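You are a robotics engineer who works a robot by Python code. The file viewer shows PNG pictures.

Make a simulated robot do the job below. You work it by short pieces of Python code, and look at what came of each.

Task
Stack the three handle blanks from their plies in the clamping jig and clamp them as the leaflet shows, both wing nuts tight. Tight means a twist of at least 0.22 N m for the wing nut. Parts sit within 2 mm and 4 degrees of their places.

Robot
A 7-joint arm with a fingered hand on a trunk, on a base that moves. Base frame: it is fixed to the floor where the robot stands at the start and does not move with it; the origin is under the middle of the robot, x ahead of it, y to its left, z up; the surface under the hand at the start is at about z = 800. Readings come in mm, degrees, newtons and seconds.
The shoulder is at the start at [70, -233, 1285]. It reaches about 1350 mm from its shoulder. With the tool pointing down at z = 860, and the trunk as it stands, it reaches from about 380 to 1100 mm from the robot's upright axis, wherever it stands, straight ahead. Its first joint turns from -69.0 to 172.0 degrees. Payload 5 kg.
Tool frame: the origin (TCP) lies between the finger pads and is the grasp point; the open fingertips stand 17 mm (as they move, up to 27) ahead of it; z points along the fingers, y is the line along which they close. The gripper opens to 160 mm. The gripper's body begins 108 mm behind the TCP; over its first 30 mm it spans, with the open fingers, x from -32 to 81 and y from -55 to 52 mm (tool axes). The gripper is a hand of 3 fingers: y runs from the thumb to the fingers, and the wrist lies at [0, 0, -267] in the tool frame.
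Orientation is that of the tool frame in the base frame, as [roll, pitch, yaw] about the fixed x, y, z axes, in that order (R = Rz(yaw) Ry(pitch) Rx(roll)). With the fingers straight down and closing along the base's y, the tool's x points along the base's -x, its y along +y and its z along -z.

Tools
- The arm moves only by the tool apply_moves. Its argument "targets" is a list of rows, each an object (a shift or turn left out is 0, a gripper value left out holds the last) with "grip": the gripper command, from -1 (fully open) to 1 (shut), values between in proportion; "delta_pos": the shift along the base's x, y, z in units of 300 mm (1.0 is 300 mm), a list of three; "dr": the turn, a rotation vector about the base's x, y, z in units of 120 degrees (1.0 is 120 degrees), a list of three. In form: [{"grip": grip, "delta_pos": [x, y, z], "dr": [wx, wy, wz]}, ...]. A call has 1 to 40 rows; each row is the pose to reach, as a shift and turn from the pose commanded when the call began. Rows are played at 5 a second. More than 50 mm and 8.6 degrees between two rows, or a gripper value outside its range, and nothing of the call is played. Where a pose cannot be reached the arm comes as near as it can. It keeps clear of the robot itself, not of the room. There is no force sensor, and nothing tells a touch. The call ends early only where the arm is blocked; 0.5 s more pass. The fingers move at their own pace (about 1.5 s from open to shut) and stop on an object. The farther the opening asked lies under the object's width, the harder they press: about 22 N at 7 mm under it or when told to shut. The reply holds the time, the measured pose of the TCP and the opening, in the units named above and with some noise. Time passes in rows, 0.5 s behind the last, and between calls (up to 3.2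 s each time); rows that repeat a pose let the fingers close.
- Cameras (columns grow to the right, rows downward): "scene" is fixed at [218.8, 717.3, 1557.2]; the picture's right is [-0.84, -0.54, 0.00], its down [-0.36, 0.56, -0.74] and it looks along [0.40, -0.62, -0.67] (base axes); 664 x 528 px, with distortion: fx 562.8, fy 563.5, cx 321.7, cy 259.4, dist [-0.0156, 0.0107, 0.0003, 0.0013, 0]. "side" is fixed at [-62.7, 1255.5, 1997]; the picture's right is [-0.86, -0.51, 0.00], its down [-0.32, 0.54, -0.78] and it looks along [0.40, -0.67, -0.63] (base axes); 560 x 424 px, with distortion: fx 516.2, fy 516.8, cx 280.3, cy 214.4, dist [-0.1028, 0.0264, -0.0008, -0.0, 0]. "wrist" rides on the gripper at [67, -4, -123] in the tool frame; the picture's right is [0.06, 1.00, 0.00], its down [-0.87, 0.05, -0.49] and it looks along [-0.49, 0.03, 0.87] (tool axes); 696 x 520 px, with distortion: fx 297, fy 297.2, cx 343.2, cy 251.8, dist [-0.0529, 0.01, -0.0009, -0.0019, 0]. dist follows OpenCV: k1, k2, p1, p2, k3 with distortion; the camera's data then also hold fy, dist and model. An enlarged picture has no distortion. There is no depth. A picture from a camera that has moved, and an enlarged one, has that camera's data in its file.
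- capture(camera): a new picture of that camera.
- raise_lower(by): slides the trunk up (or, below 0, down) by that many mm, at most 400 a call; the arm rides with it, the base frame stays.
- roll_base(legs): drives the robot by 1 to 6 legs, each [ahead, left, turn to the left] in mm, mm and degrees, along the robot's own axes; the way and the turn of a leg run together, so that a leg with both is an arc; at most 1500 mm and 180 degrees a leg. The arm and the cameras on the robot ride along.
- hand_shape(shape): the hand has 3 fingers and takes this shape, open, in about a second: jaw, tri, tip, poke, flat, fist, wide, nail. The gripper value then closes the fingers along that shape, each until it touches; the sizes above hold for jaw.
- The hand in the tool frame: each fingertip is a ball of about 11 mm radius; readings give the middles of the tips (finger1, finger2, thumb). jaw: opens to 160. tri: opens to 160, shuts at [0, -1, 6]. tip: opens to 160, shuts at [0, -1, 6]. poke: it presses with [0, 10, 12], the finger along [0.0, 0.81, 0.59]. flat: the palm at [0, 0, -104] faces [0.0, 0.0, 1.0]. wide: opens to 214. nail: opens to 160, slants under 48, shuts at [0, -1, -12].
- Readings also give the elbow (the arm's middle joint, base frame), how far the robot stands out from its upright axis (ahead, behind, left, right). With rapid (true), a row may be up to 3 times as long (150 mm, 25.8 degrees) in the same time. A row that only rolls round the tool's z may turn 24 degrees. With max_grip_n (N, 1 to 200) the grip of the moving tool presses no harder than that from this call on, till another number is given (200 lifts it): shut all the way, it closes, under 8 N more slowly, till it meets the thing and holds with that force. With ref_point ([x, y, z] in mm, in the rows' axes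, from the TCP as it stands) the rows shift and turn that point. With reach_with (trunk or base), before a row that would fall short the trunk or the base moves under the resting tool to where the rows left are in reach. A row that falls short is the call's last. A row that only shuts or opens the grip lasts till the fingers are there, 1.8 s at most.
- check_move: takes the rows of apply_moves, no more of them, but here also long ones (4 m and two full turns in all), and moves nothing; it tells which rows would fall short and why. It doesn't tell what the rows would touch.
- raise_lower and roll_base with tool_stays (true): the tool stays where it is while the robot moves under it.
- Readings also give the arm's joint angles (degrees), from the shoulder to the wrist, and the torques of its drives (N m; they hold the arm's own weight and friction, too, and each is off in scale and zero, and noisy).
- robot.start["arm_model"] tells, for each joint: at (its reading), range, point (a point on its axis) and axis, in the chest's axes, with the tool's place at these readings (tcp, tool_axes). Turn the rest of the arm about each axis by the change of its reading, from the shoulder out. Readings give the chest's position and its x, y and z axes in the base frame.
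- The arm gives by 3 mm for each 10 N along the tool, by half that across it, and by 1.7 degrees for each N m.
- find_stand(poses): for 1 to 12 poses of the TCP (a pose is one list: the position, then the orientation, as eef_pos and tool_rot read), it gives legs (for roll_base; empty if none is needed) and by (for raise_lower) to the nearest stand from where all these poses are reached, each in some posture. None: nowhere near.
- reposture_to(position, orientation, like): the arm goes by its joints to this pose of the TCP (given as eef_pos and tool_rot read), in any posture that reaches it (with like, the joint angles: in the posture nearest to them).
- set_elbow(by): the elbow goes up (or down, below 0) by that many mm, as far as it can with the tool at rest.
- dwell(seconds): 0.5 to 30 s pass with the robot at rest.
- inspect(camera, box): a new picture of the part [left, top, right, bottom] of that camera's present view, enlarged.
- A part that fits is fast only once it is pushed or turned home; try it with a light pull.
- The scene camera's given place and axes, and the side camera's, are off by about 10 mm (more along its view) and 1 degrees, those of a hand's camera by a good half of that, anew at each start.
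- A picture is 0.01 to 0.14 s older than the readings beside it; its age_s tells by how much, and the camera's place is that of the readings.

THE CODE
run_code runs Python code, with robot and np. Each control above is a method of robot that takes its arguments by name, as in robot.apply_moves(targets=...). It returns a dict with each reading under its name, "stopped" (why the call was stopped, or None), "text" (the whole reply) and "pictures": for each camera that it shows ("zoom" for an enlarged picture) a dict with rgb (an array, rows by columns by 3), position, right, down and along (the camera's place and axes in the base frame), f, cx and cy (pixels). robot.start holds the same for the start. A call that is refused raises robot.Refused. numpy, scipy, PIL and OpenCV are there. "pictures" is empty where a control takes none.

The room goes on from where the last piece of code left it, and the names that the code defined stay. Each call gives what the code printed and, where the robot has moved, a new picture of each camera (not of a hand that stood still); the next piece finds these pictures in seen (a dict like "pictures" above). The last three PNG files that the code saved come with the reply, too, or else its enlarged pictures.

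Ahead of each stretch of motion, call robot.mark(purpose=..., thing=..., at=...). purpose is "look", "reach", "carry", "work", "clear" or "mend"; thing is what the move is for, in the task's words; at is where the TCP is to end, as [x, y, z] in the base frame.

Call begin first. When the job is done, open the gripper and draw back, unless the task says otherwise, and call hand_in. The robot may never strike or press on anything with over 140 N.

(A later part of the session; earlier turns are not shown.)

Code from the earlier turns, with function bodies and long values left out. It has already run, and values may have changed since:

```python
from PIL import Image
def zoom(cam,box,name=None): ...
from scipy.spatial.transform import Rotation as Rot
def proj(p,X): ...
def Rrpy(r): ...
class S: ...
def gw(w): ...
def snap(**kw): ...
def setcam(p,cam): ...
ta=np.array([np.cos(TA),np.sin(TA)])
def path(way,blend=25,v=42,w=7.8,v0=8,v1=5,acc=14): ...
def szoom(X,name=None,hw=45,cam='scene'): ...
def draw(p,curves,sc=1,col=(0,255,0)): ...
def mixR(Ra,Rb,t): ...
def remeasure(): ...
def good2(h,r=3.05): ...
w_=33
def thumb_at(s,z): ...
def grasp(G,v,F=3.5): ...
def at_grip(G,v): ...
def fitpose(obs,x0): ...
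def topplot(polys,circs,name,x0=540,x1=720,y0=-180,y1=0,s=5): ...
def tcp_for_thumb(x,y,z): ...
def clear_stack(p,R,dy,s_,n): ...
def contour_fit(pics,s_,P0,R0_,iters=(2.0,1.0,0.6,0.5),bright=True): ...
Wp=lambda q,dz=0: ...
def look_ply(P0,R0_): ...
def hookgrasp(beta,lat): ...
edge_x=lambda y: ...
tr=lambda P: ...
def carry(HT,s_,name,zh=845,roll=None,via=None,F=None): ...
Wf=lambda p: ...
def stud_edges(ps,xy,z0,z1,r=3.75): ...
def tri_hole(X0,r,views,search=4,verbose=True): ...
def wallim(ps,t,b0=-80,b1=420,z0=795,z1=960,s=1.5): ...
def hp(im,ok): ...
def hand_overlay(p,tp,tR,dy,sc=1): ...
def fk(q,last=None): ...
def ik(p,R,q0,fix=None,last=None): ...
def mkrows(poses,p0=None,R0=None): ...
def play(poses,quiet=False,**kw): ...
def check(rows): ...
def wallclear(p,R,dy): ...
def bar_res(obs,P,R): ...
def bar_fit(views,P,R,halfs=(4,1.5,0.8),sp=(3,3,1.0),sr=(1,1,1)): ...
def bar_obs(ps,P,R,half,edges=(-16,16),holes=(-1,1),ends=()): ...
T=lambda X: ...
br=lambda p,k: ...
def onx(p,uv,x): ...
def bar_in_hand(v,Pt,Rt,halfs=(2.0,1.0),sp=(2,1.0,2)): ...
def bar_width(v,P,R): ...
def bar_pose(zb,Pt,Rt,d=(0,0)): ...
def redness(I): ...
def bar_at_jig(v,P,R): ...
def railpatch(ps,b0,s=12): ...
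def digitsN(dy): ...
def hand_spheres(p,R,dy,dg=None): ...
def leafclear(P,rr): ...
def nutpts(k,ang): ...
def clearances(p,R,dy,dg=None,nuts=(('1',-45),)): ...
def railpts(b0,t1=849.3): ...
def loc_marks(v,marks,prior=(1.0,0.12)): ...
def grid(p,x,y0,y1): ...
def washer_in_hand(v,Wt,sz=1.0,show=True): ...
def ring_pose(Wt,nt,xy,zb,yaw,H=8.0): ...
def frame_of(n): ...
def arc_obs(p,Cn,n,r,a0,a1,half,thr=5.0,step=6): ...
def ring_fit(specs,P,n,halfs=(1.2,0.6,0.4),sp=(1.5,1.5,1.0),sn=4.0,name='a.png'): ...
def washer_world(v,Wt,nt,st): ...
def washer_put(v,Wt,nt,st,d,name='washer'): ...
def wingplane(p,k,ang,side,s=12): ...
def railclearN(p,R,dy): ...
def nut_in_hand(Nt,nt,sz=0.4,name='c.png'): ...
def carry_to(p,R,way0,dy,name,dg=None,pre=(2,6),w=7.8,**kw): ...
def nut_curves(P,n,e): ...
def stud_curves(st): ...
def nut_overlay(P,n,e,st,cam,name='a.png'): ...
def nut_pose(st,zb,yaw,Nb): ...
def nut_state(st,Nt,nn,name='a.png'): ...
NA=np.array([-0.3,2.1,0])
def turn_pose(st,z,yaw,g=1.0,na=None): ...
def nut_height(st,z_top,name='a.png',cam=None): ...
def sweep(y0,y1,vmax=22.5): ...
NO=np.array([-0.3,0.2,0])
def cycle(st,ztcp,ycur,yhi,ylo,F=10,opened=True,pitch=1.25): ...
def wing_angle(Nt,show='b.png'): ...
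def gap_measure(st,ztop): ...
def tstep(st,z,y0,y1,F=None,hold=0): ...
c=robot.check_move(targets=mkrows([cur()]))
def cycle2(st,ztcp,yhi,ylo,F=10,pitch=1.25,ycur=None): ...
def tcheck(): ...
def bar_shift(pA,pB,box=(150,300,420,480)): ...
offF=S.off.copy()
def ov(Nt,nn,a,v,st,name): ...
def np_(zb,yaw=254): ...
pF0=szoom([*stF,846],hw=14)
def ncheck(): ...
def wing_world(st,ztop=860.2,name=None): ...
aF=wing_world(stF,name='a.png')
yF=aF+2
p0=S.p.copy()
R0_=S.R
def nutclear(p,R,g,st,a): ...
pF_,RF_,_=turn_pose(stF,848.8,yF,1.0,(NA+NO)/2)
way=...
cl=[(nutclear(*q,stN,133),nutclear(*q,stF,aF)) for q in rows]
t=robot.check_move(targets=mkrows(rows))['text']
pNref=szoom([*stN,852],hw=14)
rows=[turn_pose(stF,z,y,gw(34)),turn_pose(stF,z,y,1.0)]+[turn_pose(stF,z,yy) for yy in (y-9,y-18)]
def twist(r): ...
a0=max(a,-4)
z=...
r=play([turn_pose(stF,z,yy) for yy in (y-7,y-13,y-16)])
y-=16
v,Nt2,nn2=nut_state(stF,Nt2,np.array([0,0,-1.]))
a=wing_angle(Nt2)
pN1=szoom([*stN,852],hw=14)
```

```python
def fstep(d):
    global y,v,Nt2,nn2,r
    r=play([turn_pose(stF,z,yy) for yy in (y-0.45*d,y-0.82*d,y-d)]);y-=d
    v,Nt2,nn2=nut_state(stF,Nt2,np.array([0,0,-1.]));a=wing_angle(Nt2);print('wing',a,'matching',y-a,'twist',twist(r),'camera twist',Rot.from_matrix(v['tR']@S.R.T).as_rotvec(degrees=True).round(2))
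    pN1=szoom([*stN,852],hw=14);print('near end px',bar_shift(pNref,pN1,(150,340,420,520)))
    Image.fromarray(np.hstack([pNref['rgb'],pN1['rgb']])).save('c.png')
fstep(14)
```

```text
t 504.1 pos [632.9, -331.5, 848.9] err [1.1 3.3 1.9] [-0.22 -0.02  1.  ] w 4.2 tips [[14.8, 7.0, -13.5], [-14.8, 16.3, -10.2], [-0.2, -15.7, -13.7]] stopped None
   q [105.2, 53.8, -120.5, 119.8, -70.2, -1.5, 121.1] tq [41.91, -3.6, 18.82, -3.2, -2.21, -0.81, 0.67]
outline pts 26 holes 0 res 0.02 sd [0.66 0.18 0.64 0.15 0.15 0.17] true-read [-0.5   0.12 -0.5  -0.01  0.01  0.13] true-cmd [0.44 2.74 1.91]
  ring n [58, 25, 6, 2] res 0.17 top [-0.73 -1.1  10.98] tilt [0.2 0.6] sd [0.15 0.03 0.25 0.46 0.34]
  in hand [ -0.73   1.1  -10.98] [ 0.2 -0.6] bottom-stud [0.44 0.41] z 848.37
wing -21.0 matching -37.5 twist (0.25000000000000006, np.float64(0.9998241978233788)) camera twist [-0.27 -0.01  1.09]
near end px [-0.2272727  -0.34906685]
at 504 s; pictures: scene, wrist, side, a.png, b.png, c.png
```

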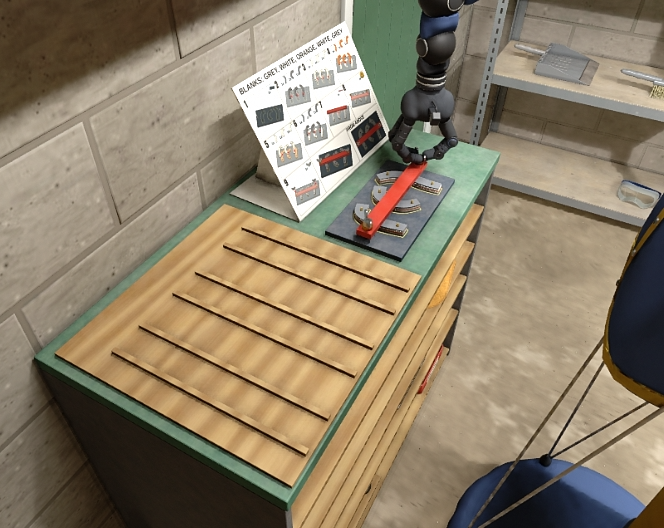

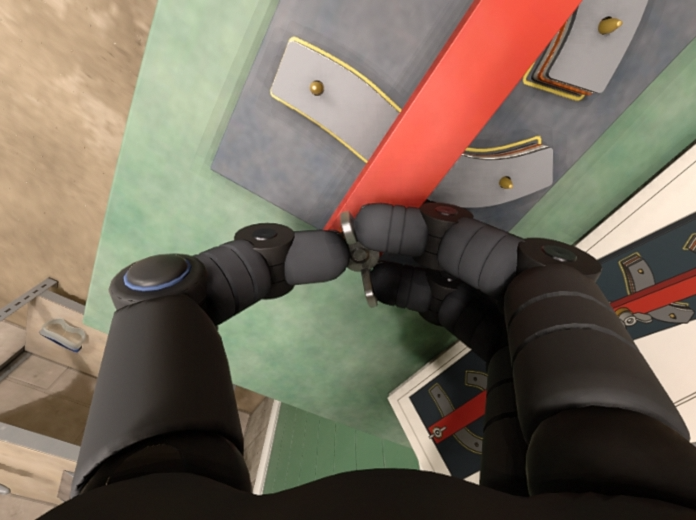

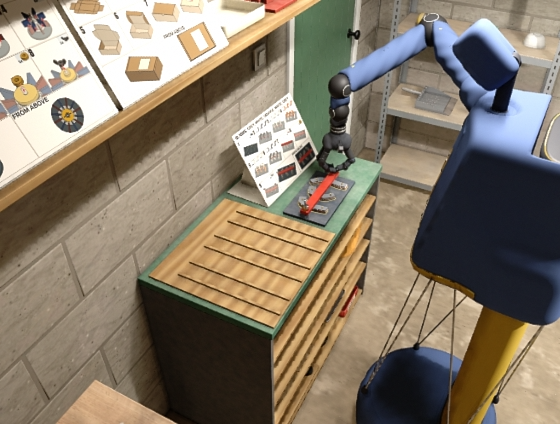

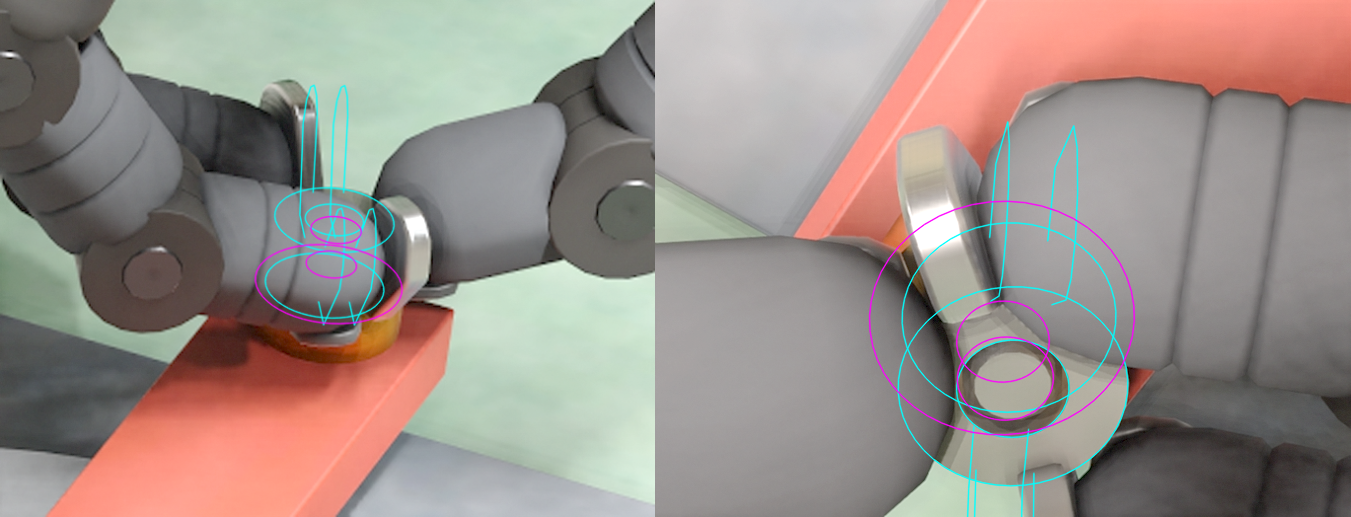

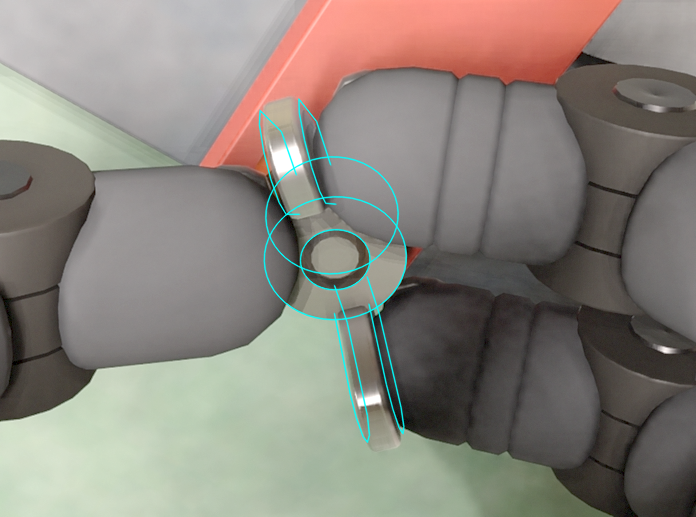

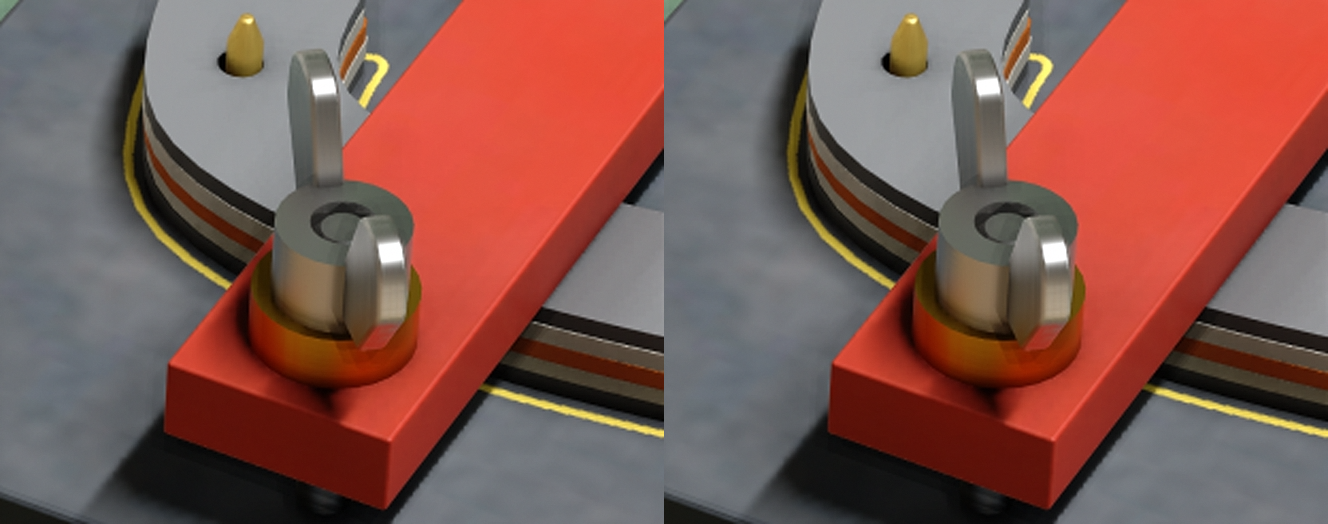

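```python
fstep(10)
```

```text
t 505.0 pos [632.9, -331.2, 849.2] err [1.3 3.2 2.2] [-0.2   0.24  0.7 ] w 4.4 tips [[14.8, 7.0, -13.5], [-14.4, 17.6, -9.8], [-0.2, -15.7, -13.7]] stopped None
   q [105.7, 53.7, -120.7, 119.8, -70.3, -0.8, 131.2] tq [41.17, -2.99, 18.19, -2.35, -2.35, -0.66, 0.77]
outline pts 28 holes 0 res 0.02 sd [0.61 0.16 0.68 0.15 0.15 0.18] true-read [-0.67  0.13 -0.52 -0.02  0.    0.09] true-cmd [0.42 2.75 2.36]
  ring n [59, 28, 6, 3] res 0.24 top [-0.61 -1.01 11.08] tilt [-0.6  0.5] sd [0.14 0.03 0.25 0.5  0.3 ]
  in hand [ -0.61   1.01 -11.08] [-0.6 -0.5] bottom-stud [0.07 0.73] z 848.92
wing -23.0 matching -45.5 twist (0.35000000000000003, np.float64(0.699736423669138)) camera twist [-0.22  0.32  0.84]
near end px [-0.25030148 -0.396753  ]
at 505 s; pictures: scene, wrist, side, a.png, b.png, c.png
```

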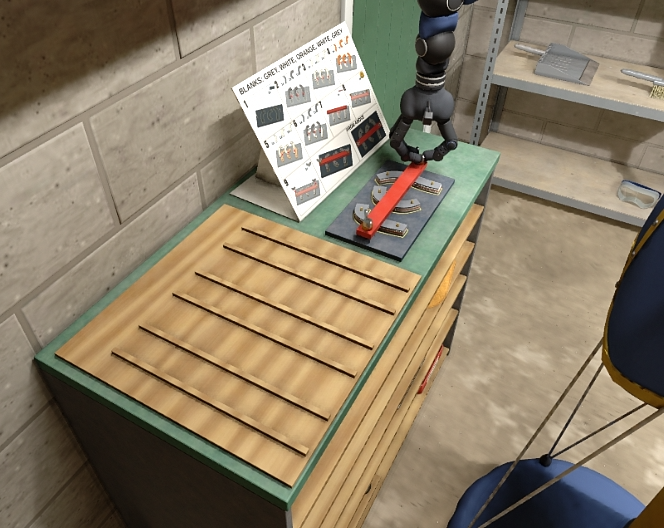

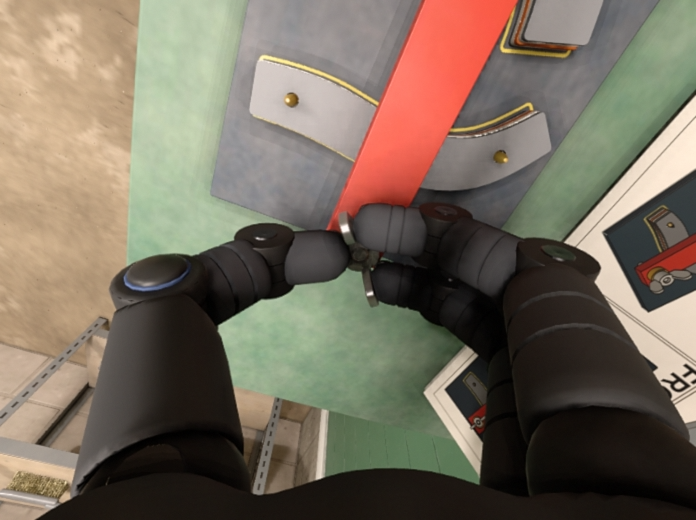

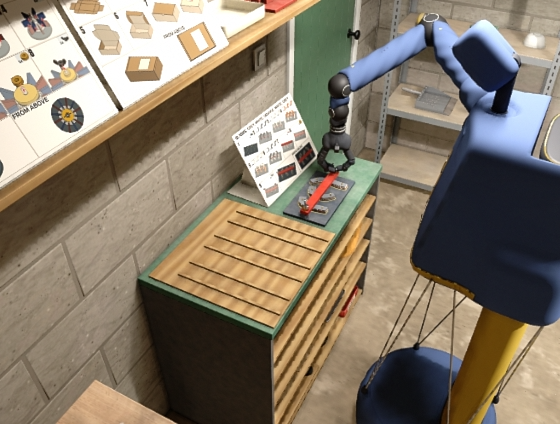

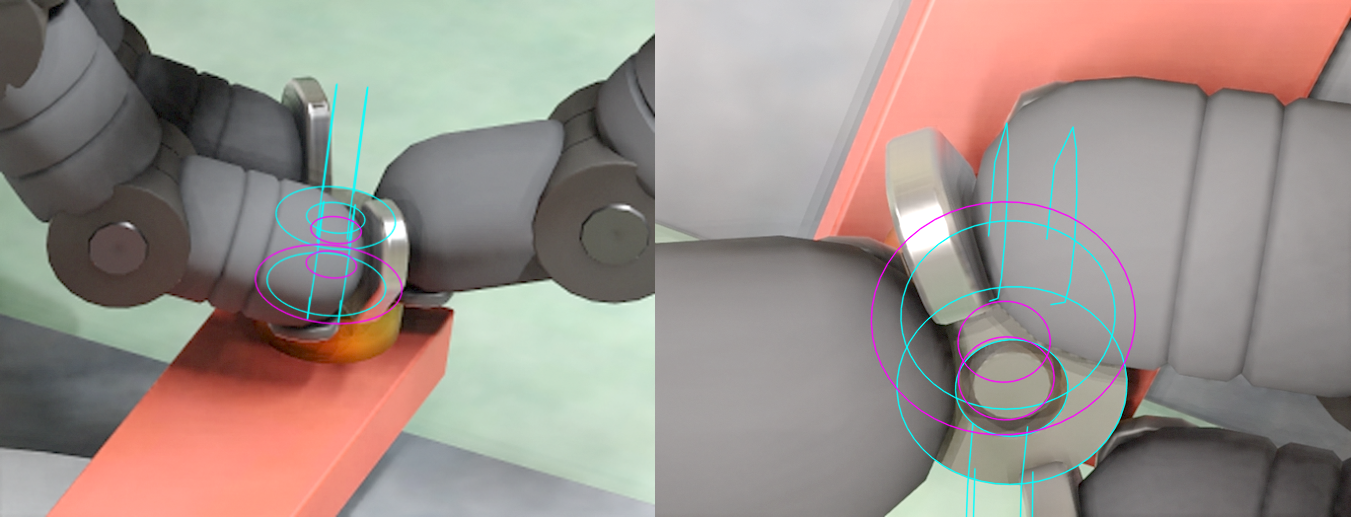

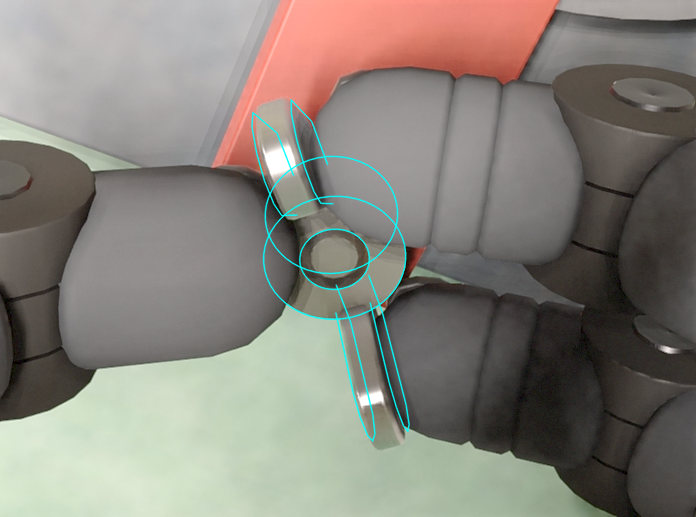

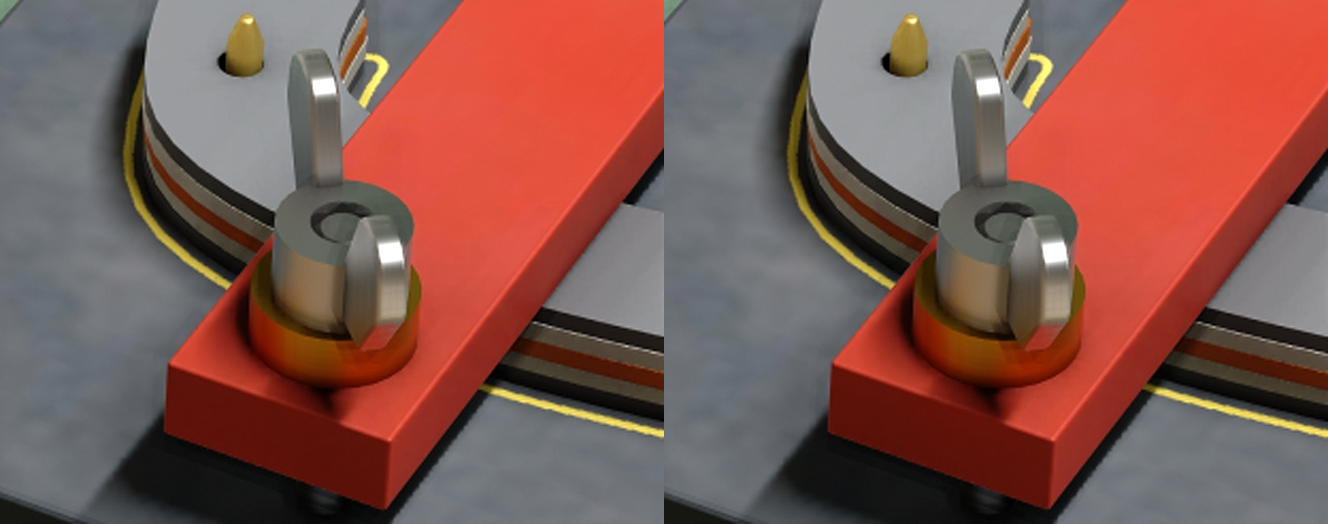

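```python
pF1=szoom([*stF,846],hw=14)
print('far end px',bar_shift(pF0,pF1,(330,345,490,520)),bar_shift(pF0,pF1,(425,270,490,420)))
print(proj(pF1,np.array([[*stF,840],[*stF,841],[stF[0]+1,stF[1],840],[stF[0],stF[1]+1,840]]))-proj(pF1,np.array([[*stF,840]])))
Image.fromarray(np.hstack([pF0['rgb'],pF1['rgb']])).save('a.png')
ims=[]
for k,f in enumerate((0.17,0.5,0.83)):
    X=np.r_[stN+(stF-stN)*f-16*ta,828];ims.append(br(szoom(X,hw=12),1.0)['rgb'][:,100:560])
Image.fromarray(np.hstack(ims)).save('b.png')
```

```text
far end px [-2.0488207  1.2755855] [-5.829679 20.706982]
[[ 0.          0.        ]
 [ 0.79306719 -5.72649945]
 [-6.08633283 -2.00899028]
 [-2.93262326  3.07797588]]
at 505 s; pictures: a.png, b.png
```

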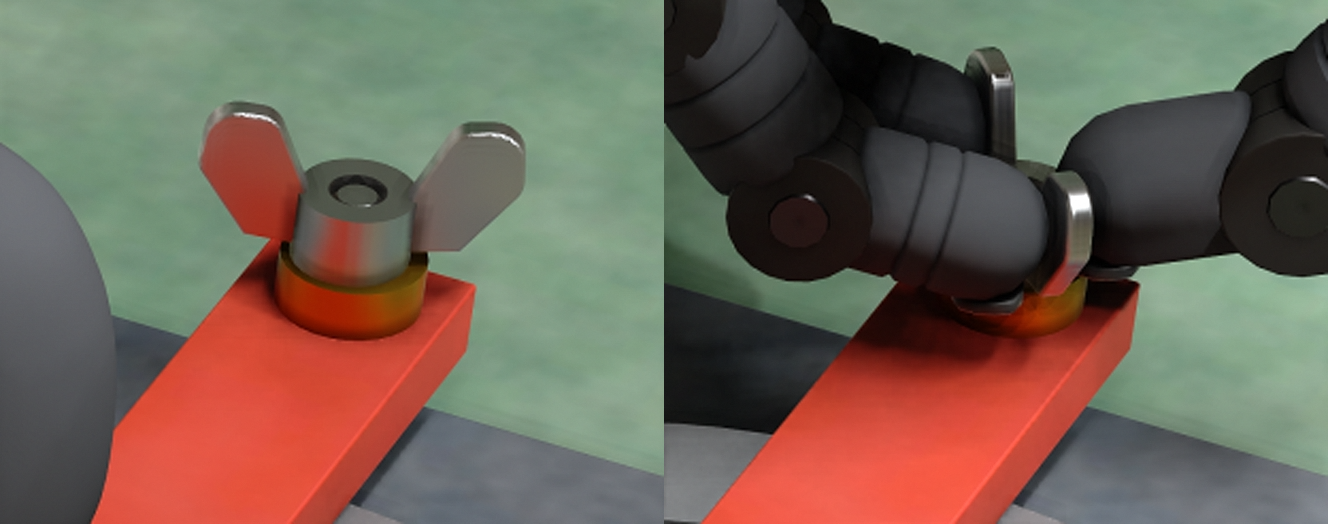

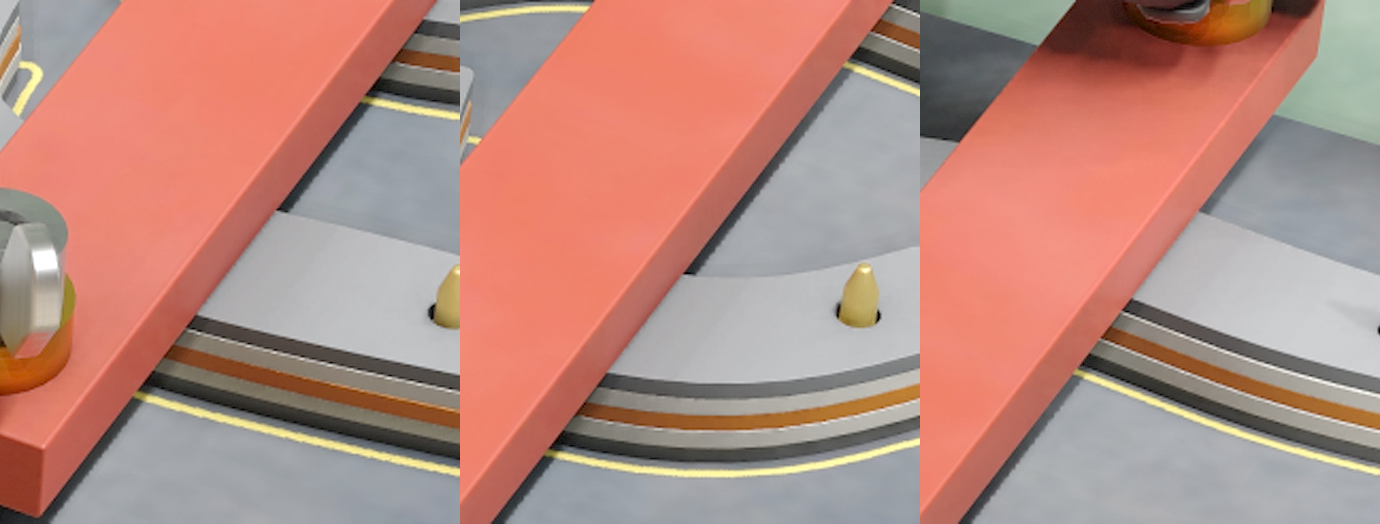

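```python
fstep(14)
```

```text
t 506.0 pos [633.5, -330.6, 849.9] err [1.9 3.3 2.9] [-0.11  0.09  1.1 ] w 4.6 tips [[15.5, 7.6, -12.0], [-15.3, 17.2, -9.7], [-0.2, -15.7, -13.7]] stopped None
   q [104.6, 53.8, -119.8, 119.6, -70.5, -1.5, 144.8] tq [40.58, -2.0, 16.9, -2.1, -2.62, -0.51, 1.07]
outline pts 26 holes 0 res 0.02 sd [0.65 0.16 0.69 0.15 0.15 0.19] true-read [-0.82 -0.21 -0.34 -0.02  0.02  0.13] true-cmd [0.68 2.97 2.01]
  ring n [53, 28, 3, 8] res 0.43 top [-0.41 -1.14 12.21] tilt [-2.4 -0.9] sd [0.18 0.04 0.32 0.5  0.27]
  in hand [ -0.41   1.14 -12.21] [-2.4  0.9] bottom-stud [-0.    1.71] z 849.71
wing -27.0 matching -55.5 twist (0.6500000000000001, np.float64(1.0999121750654919)) camera twist [-0.14  0.24  1.23]
near end px [-0.24912038 -0.43521985]
at 506 s; pictures: scene, wrist, side, a.png, b.png, c.png
```

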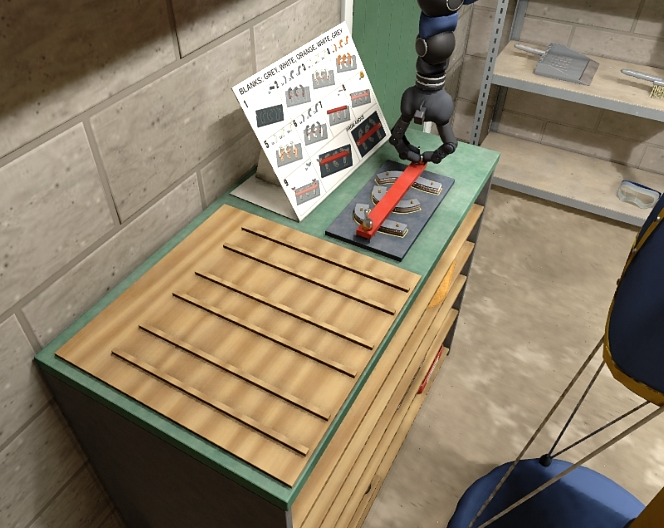

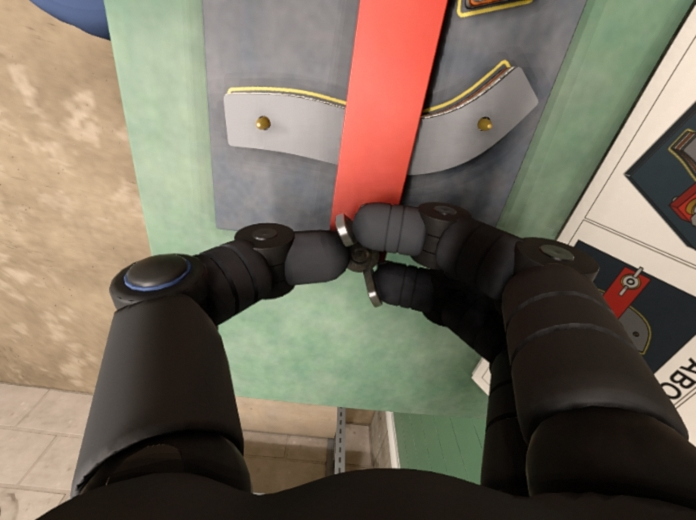

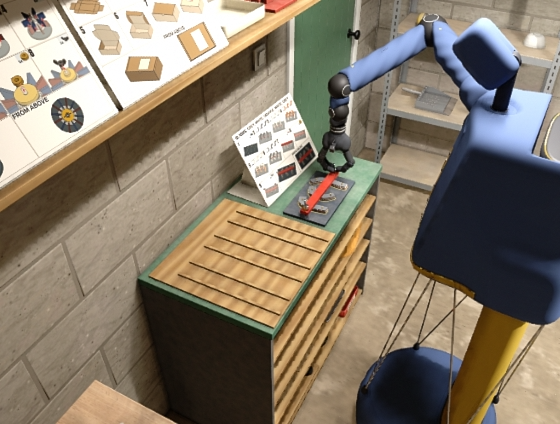

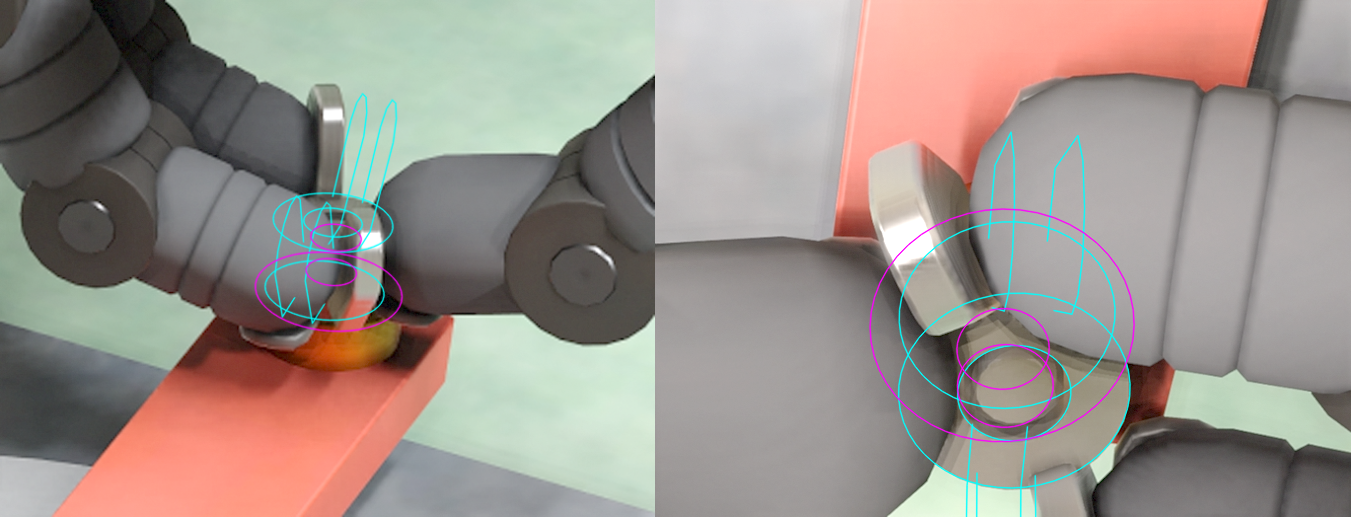

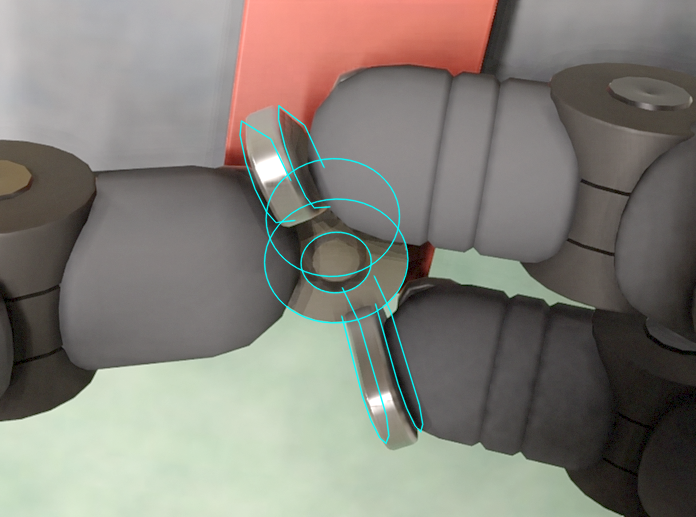

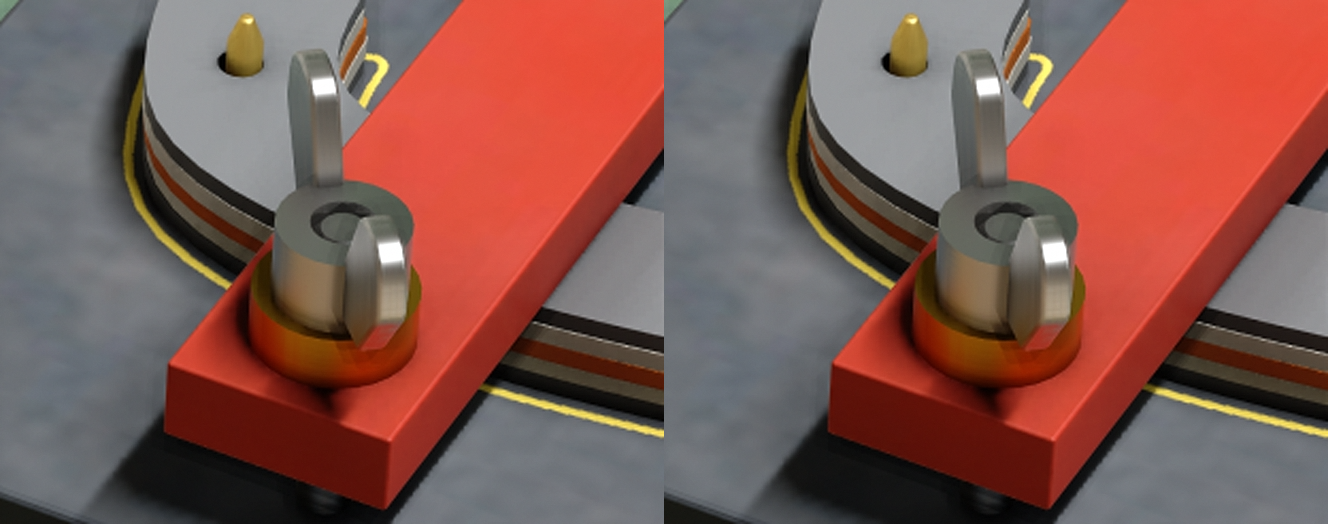

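```python
pEnd=np.array([585,-335,985.])
robot.mark(purpose='clear',thing='wing nut',at=[float(x) for x in pEnd])
p0=S.p.copy();R0_=S.R
g_=S.g;S.g=gw(54)
rows=[(p0,R0_,gw(54))]+path([(p0+[0,0,55],R0_,gw(60)),(pEnd,R0_,gw(110))],blend=22,v=40,v0=8,v1=6,acc=14);S.g=g_
print(len(rows),[(nutclear(*q,stF,124.5),float(clearances(q[0],q[1],(1-q[2])*80+22,nuts=())['leaf'])) for q in rows])
t=robot.check_move(targets=mkrows(rows))['text'];print(t[:60])
if 'every row' in t: r=play(rows)
pJ=szoom([*(stF+stN)/2,835],hw=70,name='a.png')
pNa=szoom([*stN,852],hw=14);pFa=szoom([*stF,852],hw=14)
Image.fromarray(np.hstack([pNa['rgb'],pFa['rgb']])).save('b.png')
print('far end px',bar_shift(pF0,szoom([*stF,846],hw=14),(300,345,490,520)))
pL=zoom('scene',[228,15,395,225],'c.png')
```

```text
8 [(12.8, 100.5), (14.0, 105.7), (25.4, 115.7), (50.5, 133.1), (73.3, 150.9), (92.1, 164.5), (105.5, 174.0), (113.1, 179.3)]
every row is in reach
fingertips at the last pose, as now be
t 509.1 pos [585.4, -334.1, 984.3] err [ 0.4  0.9 -0.7] [-0.21  0.07  0.1 ] w 106.9 tips [[14.8, 65.2, 6.5], [-14.7, 65.3, 7.0], [-0.5, -66.2, 4.9]] stopped None
   q [121.8, 56.7, -121.8, 129.0, -76.3, 10.0, 151.2] tq [37.64, -15.71, 19.98, -3.92, 0.05, 0.06, 0.29]
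far end px [-2.5224566  1.3333259]
at 509 s; pictures: scene, wrist, side, a.png, b.png, c.png
```

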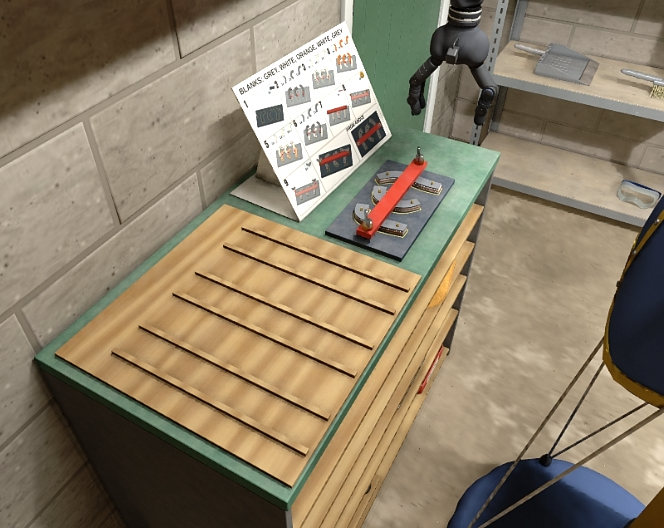

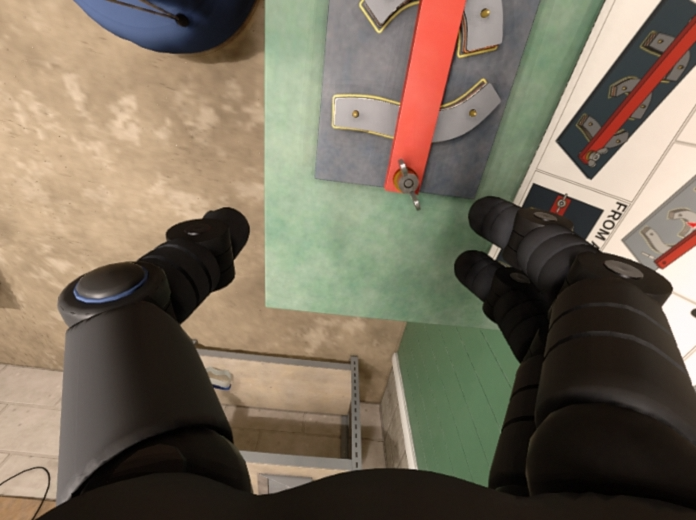

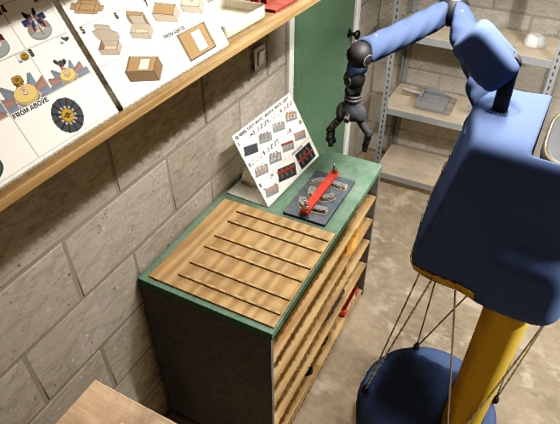

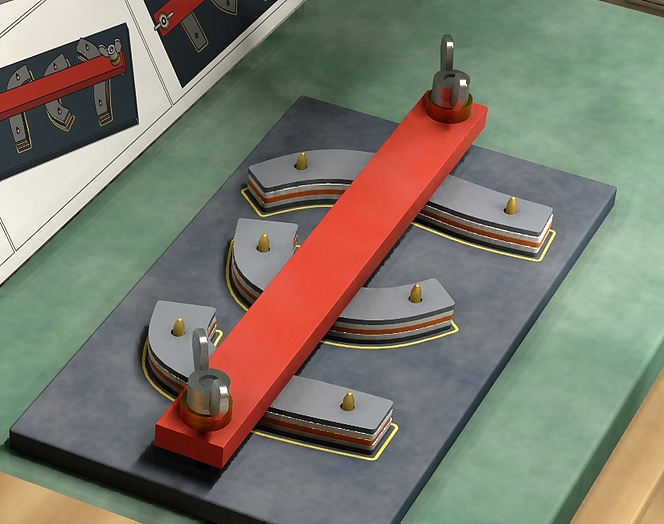

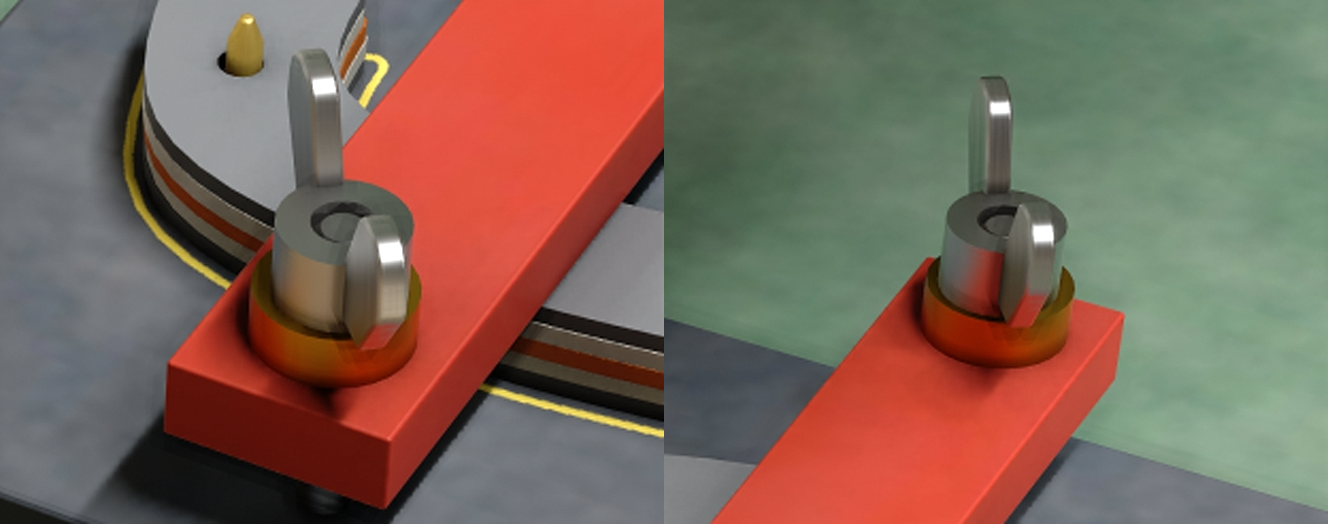

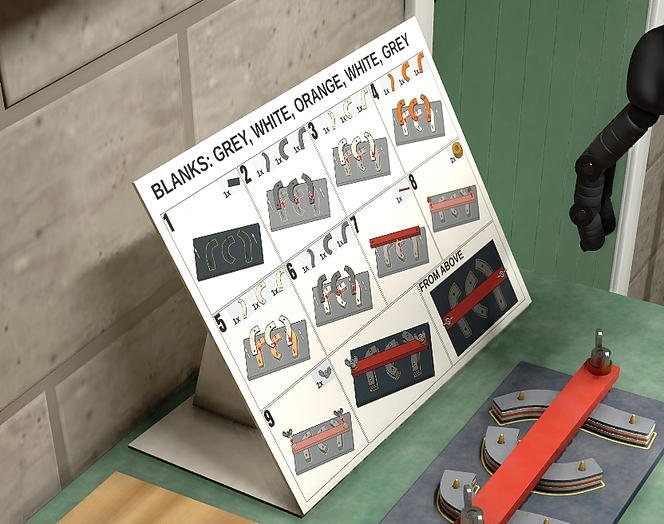

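```python
for nm,st in (('near',stN),('far',stF)):
    p=szoom([*st,848],hw=12);q=szoom([*st,848],hw=9,cam='side')
    Pw,nw=ring_fit([(p,10.95,0,-80,80,0.15),(p,10.95,8,-80,80,0.15),(q,10.95,8,-80,80,0.25)],np.r_[st,848.6],[0,0,1.],halfs=(1.5,0.7,0.4),sp=(2,2,0.2),sn=0.3,name='c.png')
    print(nm,'washer - stud',(Pw[:2]-st).round(2),'top',Pw[2].round(2))
u=(stN-stF)/np.linalg.norm(stN-stF);w_=np.array([u[1],-u[0]]);c=(stN+stF)/2
box=lambda z:np.array([[*(c+a*w_+b*u),z] for a,b in ((-16,-148.8),(16,-148.8),(16,148.8),(-16,148.8),(-16,-148.8))])
ims=[draw(p,[proj(p,box(840.6)),proj(p,box(828.6))],1,(0,255,255)) for p in (szoom([*stN,842],hw=14),szoom([*stF,842],hw=14))]
Image.fromarray(np.hstack(ims)).save('a.png')
ims=[br(szoom(np.r_[stN+(stF-stN)*f-d*ta,824],hw=17),1.0)['rgb'][:,60:600] for f,d in ((0.16,50),(0.52,35),(0.83,48))]
Image.fromarray(np.hstack(ims)).save('b.png')
Image.fromarray(np.hstack([robot.start['pictures']['scene']['rgb'],robot.capture(camera='scene')['pictures']['scene']['rgb']])).save('d.png')
```

```text
ring n [19, 26, 24] res 0.38 top [616.71 -64.34 848.6 ] tilt [0.  0.2] sd [0.12 0.22 0.2  0.26 0.26]
Traceback (most recent call last):
  File "code216", line 3, in <module>
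    Pw,nw=ring_fit([(p,10.95,0,-80,80,0.15),(p,10.95,8,-80,80,0.15),(q,10.95,8,-80,80,0.25)],np.r_[st,848.6],[0,0,1.],halfs=(1.5,0.7,0.4),sp=(2,2,0.2),sn=0.3,name='c.png')
          ~~~~~~~~^^^^^^^^^^^^^^^^^^^^^^^^^^^^^^^^^^^^^^^^^^^^^^^^^^^^^^^^^^^^^^^^^^^^^^^^^^^^^^^^^^^^^^^^^^^^^^^^^^^^^^^^^^^^^^^^^^^^^^^^^^^^^^^^^^^^^^^^^^^^^^^^^^^^^^^^^
  File "code150", line 30, in ring_fit
    Image.fromarray(np.hstack(ims)).save(name);return P,n
                    ~~~~~~~~~^^^^^
ValueError: all the input array dimensions except for the concatenation axis must match exactly, but along dimension 0, the array at index 0 has size 517 and the array at index 1 has size 420
at 509 s; pictures: 1767_zoom.png, 1768_zoom.png
```

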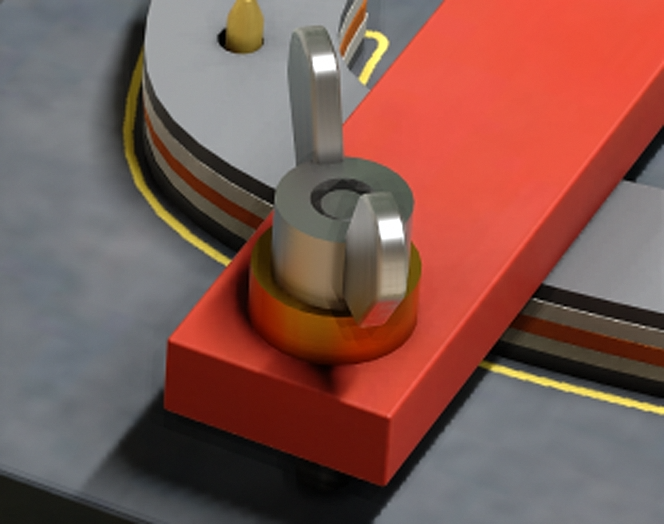

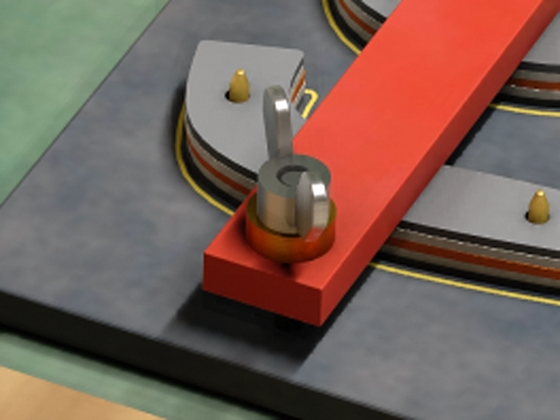

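```python
ims=[]
for nm,st in (('near',stN),('far',stF)):
    p=szoom([*st,852],hw=12)
    Pn,_=ring_fit([(p,8.85,0,-180,174,0.15),(p,4.33,0,-180,174,0.15)],np.r_[st,860.1],[0,0,1.],halfs=(1.0,0.6,0.4),sp=(1,1,0.15),sn=0.2,name='c.png')
    Pw,nw=ring_fit([(p,10.95,0,-110,110,0.15),(p,10.95,8,-85,85,0.15)],np.r_[st,848.7],[0,0,1.],halfs=(1.5,0.7,0.4),sp=(2,2,0.15),sn=0.2,name='c.png')
    ims.append(np.array(Image.open('c.png')))
    print(nm,'nut - stud',(Pn[:2]-st).round(2),'washer - stud',(Pw[:2]-st).round(2),'washer - nut',(Pw[:2]-Pn[:2]).round(2),np.linalg.norm(Pw[:2]-Pn[:2]).round(2))
Image.fromarray(np.hstack(ims)).save('c.png')
u=(stN-stF)/np.linalg.norm(stN-stF);w_=np.array([u[1],-u[0]]);c=(stN+stF)/2
box=lambda z:np.array([[*(c+a*w_+b*u),z] for a,b in ((-16,-148.8),(16,-148.8),(16,148.8),(-16,148.8),(-16,-148.8))])
ims=[draw(p,[proj(p,box(840.6)),proj(p,box(828.6))],1,(0,255,255)) for p in (szoom([*stN,842],hw=14),szoom([*stF,842],hw=14))]
Image.fromarray(np.hstack(ims)).save('a.png')
ims=[br(szoom(np.r_[stN+(stF-stN)*f-d*ta,824],hw=17),1.0)['rgb'][:500,60:600] for f,d in ((0.16,50),(0.52,35),(0.83,48))]
Image.fromarray(np.hstack(ims)).save('b.png')
```

```text
ring n [49, 42] res 0.25 top [615.7  -63.27 860.1 ] tilt [ 0.  -0.1] sd [0.09 0.17 0.15 0.15 0.18]
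  ring n [29, 27] res 0.32 top [616.66 -64.22 848.7 ] tilt [0. 0.] sd [0.09 0.17 0.15 0.18 0.18]
near nut - stud [-0.06 -0.11] washer - stud [ 0.9  -1.07] washer - nut [ 0.97 -0.95] 1.36
  ring n [51, 45] res 0.32 top [ 633.04 -332.28  860.09] tilt [-0. -0.] sd [0.09 0.22 0.15 0.13 0.16]
  ring n [31, 28] res 0.31 top [ 633.36 -333.93  848.7 ] tilt [ 0.1 -0. ] sd [0.09 0.22 0.15 0.17 0.18]
far nut - stud [-0.17  0.15] washer - stud [ 0.16 -1.5 ] washer - nut [ 0.32 -1.65] 1.69
at 509 s; pictures: c.png, a.png, b.png
```

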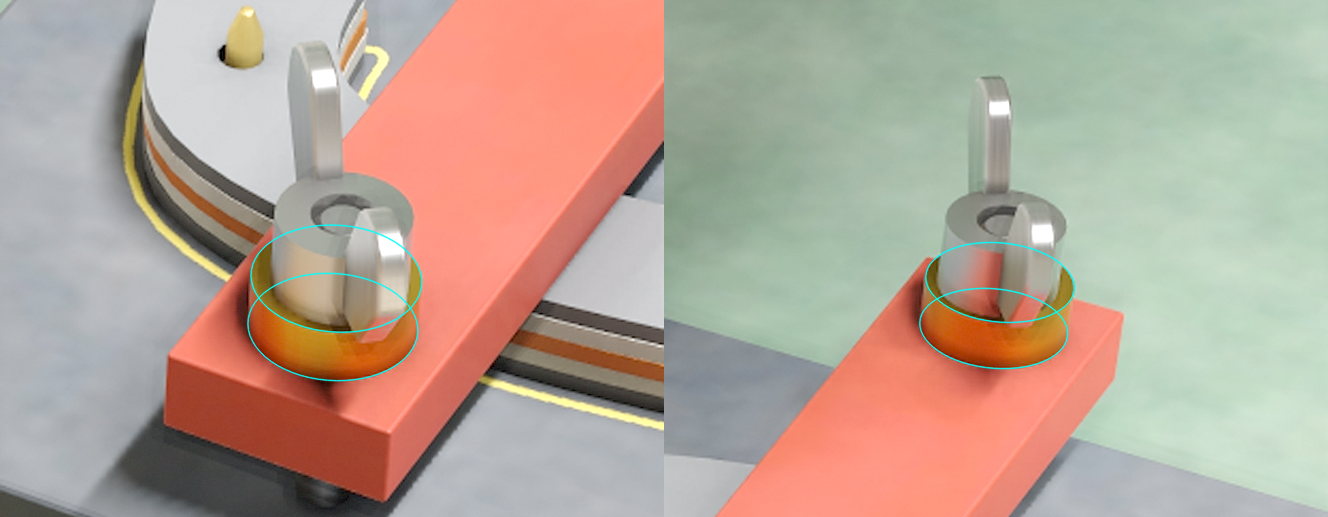

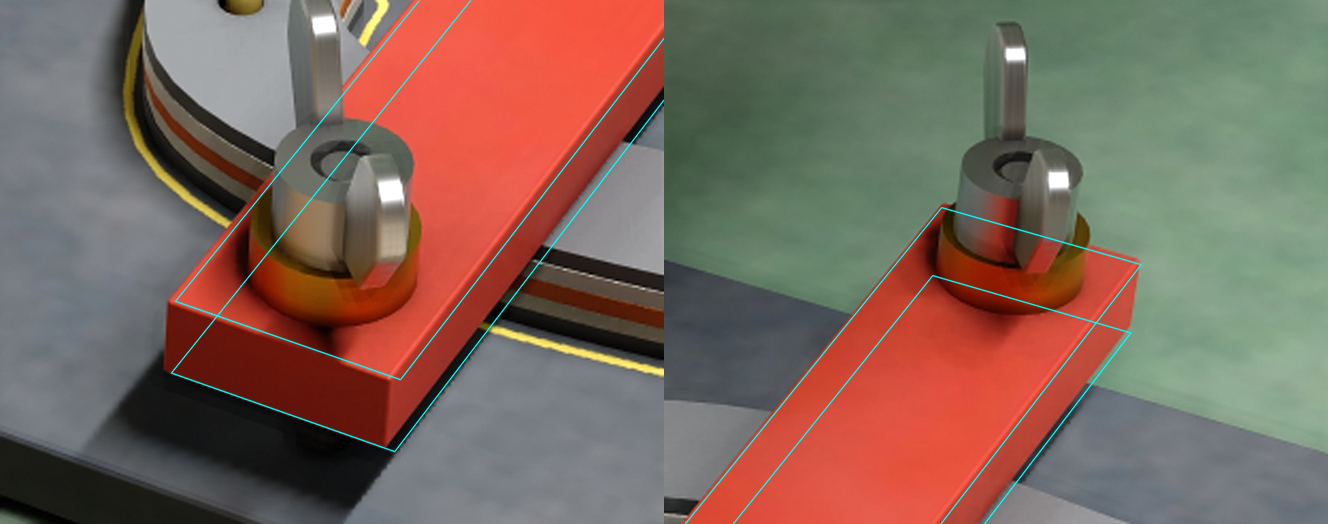

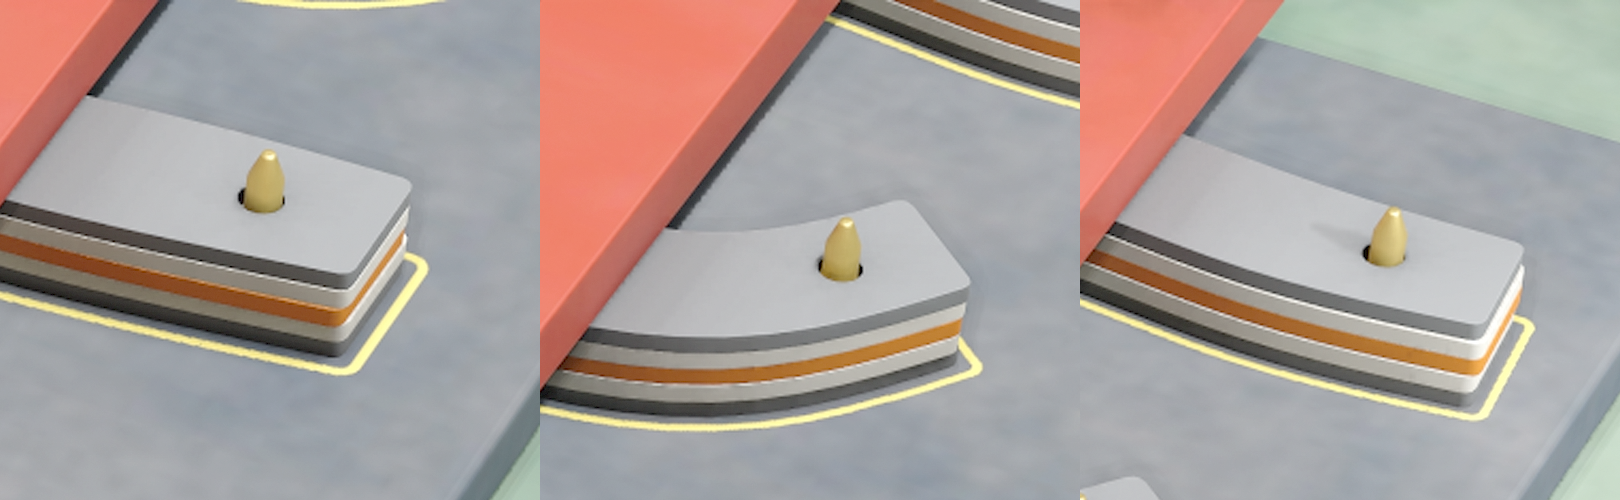

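```python
v=snap(x0=200,x1=600,y0=0,y1=260,nx=3,ny=2);loc_jig2(v)
pw=setcam(zoom('wrist',[365,150,445,210]),v['cam']);p=szoom([*stF,852],hw=12)
Pn,_=ring_fit([(pw,8.85,0,-180,174,0.12),(pw,4.33,0,-180,174,0.12),(p,8.85,0,-180,174,0.15),(p,4.33,0,-180,174,0.15)],np.r_[stF,860.1],[0,0,1.],halfs=(1.5,0.7,0.4),sp=(2,2,1),sn=0.2,name='a.png')
Pw,_=ring_fit([(pw,10.95,0,-110,110,0.12),(pw,10.95,8,-70,70,0.12),(p,10.95,0,-110,110,0.15),(p,10.95,8,-85,85,0.15)],np.r_[Pn[:2]+[0.1,-1],848.9],[0,0,1.],halfs=(1.2,0.7,0.4),sp=(2,2,1),sn=0.2,name='b.png')
print('washer - nut',(Pw-Pn).round(2),np.linalg.norm((Pw-Pn)[:2]).round(2))
Image.fromarray(np.hstack([robot.start['pictures']['scene']['rgb'],robot.capture(camera='scene')['pictures']['scene']['rgb']])).save('c.png')
```

```text
outline pts 53 holes 0 res 0.03 sd [0.48 0.42 0.38 0.14 0.15 0.07] true-read [-1.4   0.14  0.5   0.06  0.04 -0.05] true-cmd [-0.79  0.84  0.12]
  ring n [52, 60, 50, 47] res 0.61 top [ 633.3  -332.4   860.02] tilt [ 0.1 -0.1] sd [0.02 0.02 0.03 0.13 0.19]
  ring n [32, 22, 31, 29] res 0.48 top [ 633.19 -333.12  849.23] tilt [-0.3  0.1] sd [0.03 0.03 0.05 0.17 0.28]
washer - nut [ -0.11  -0.73 -10.79] 0.73
at 509 s; pictures: a.png, b.png, c.png
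```

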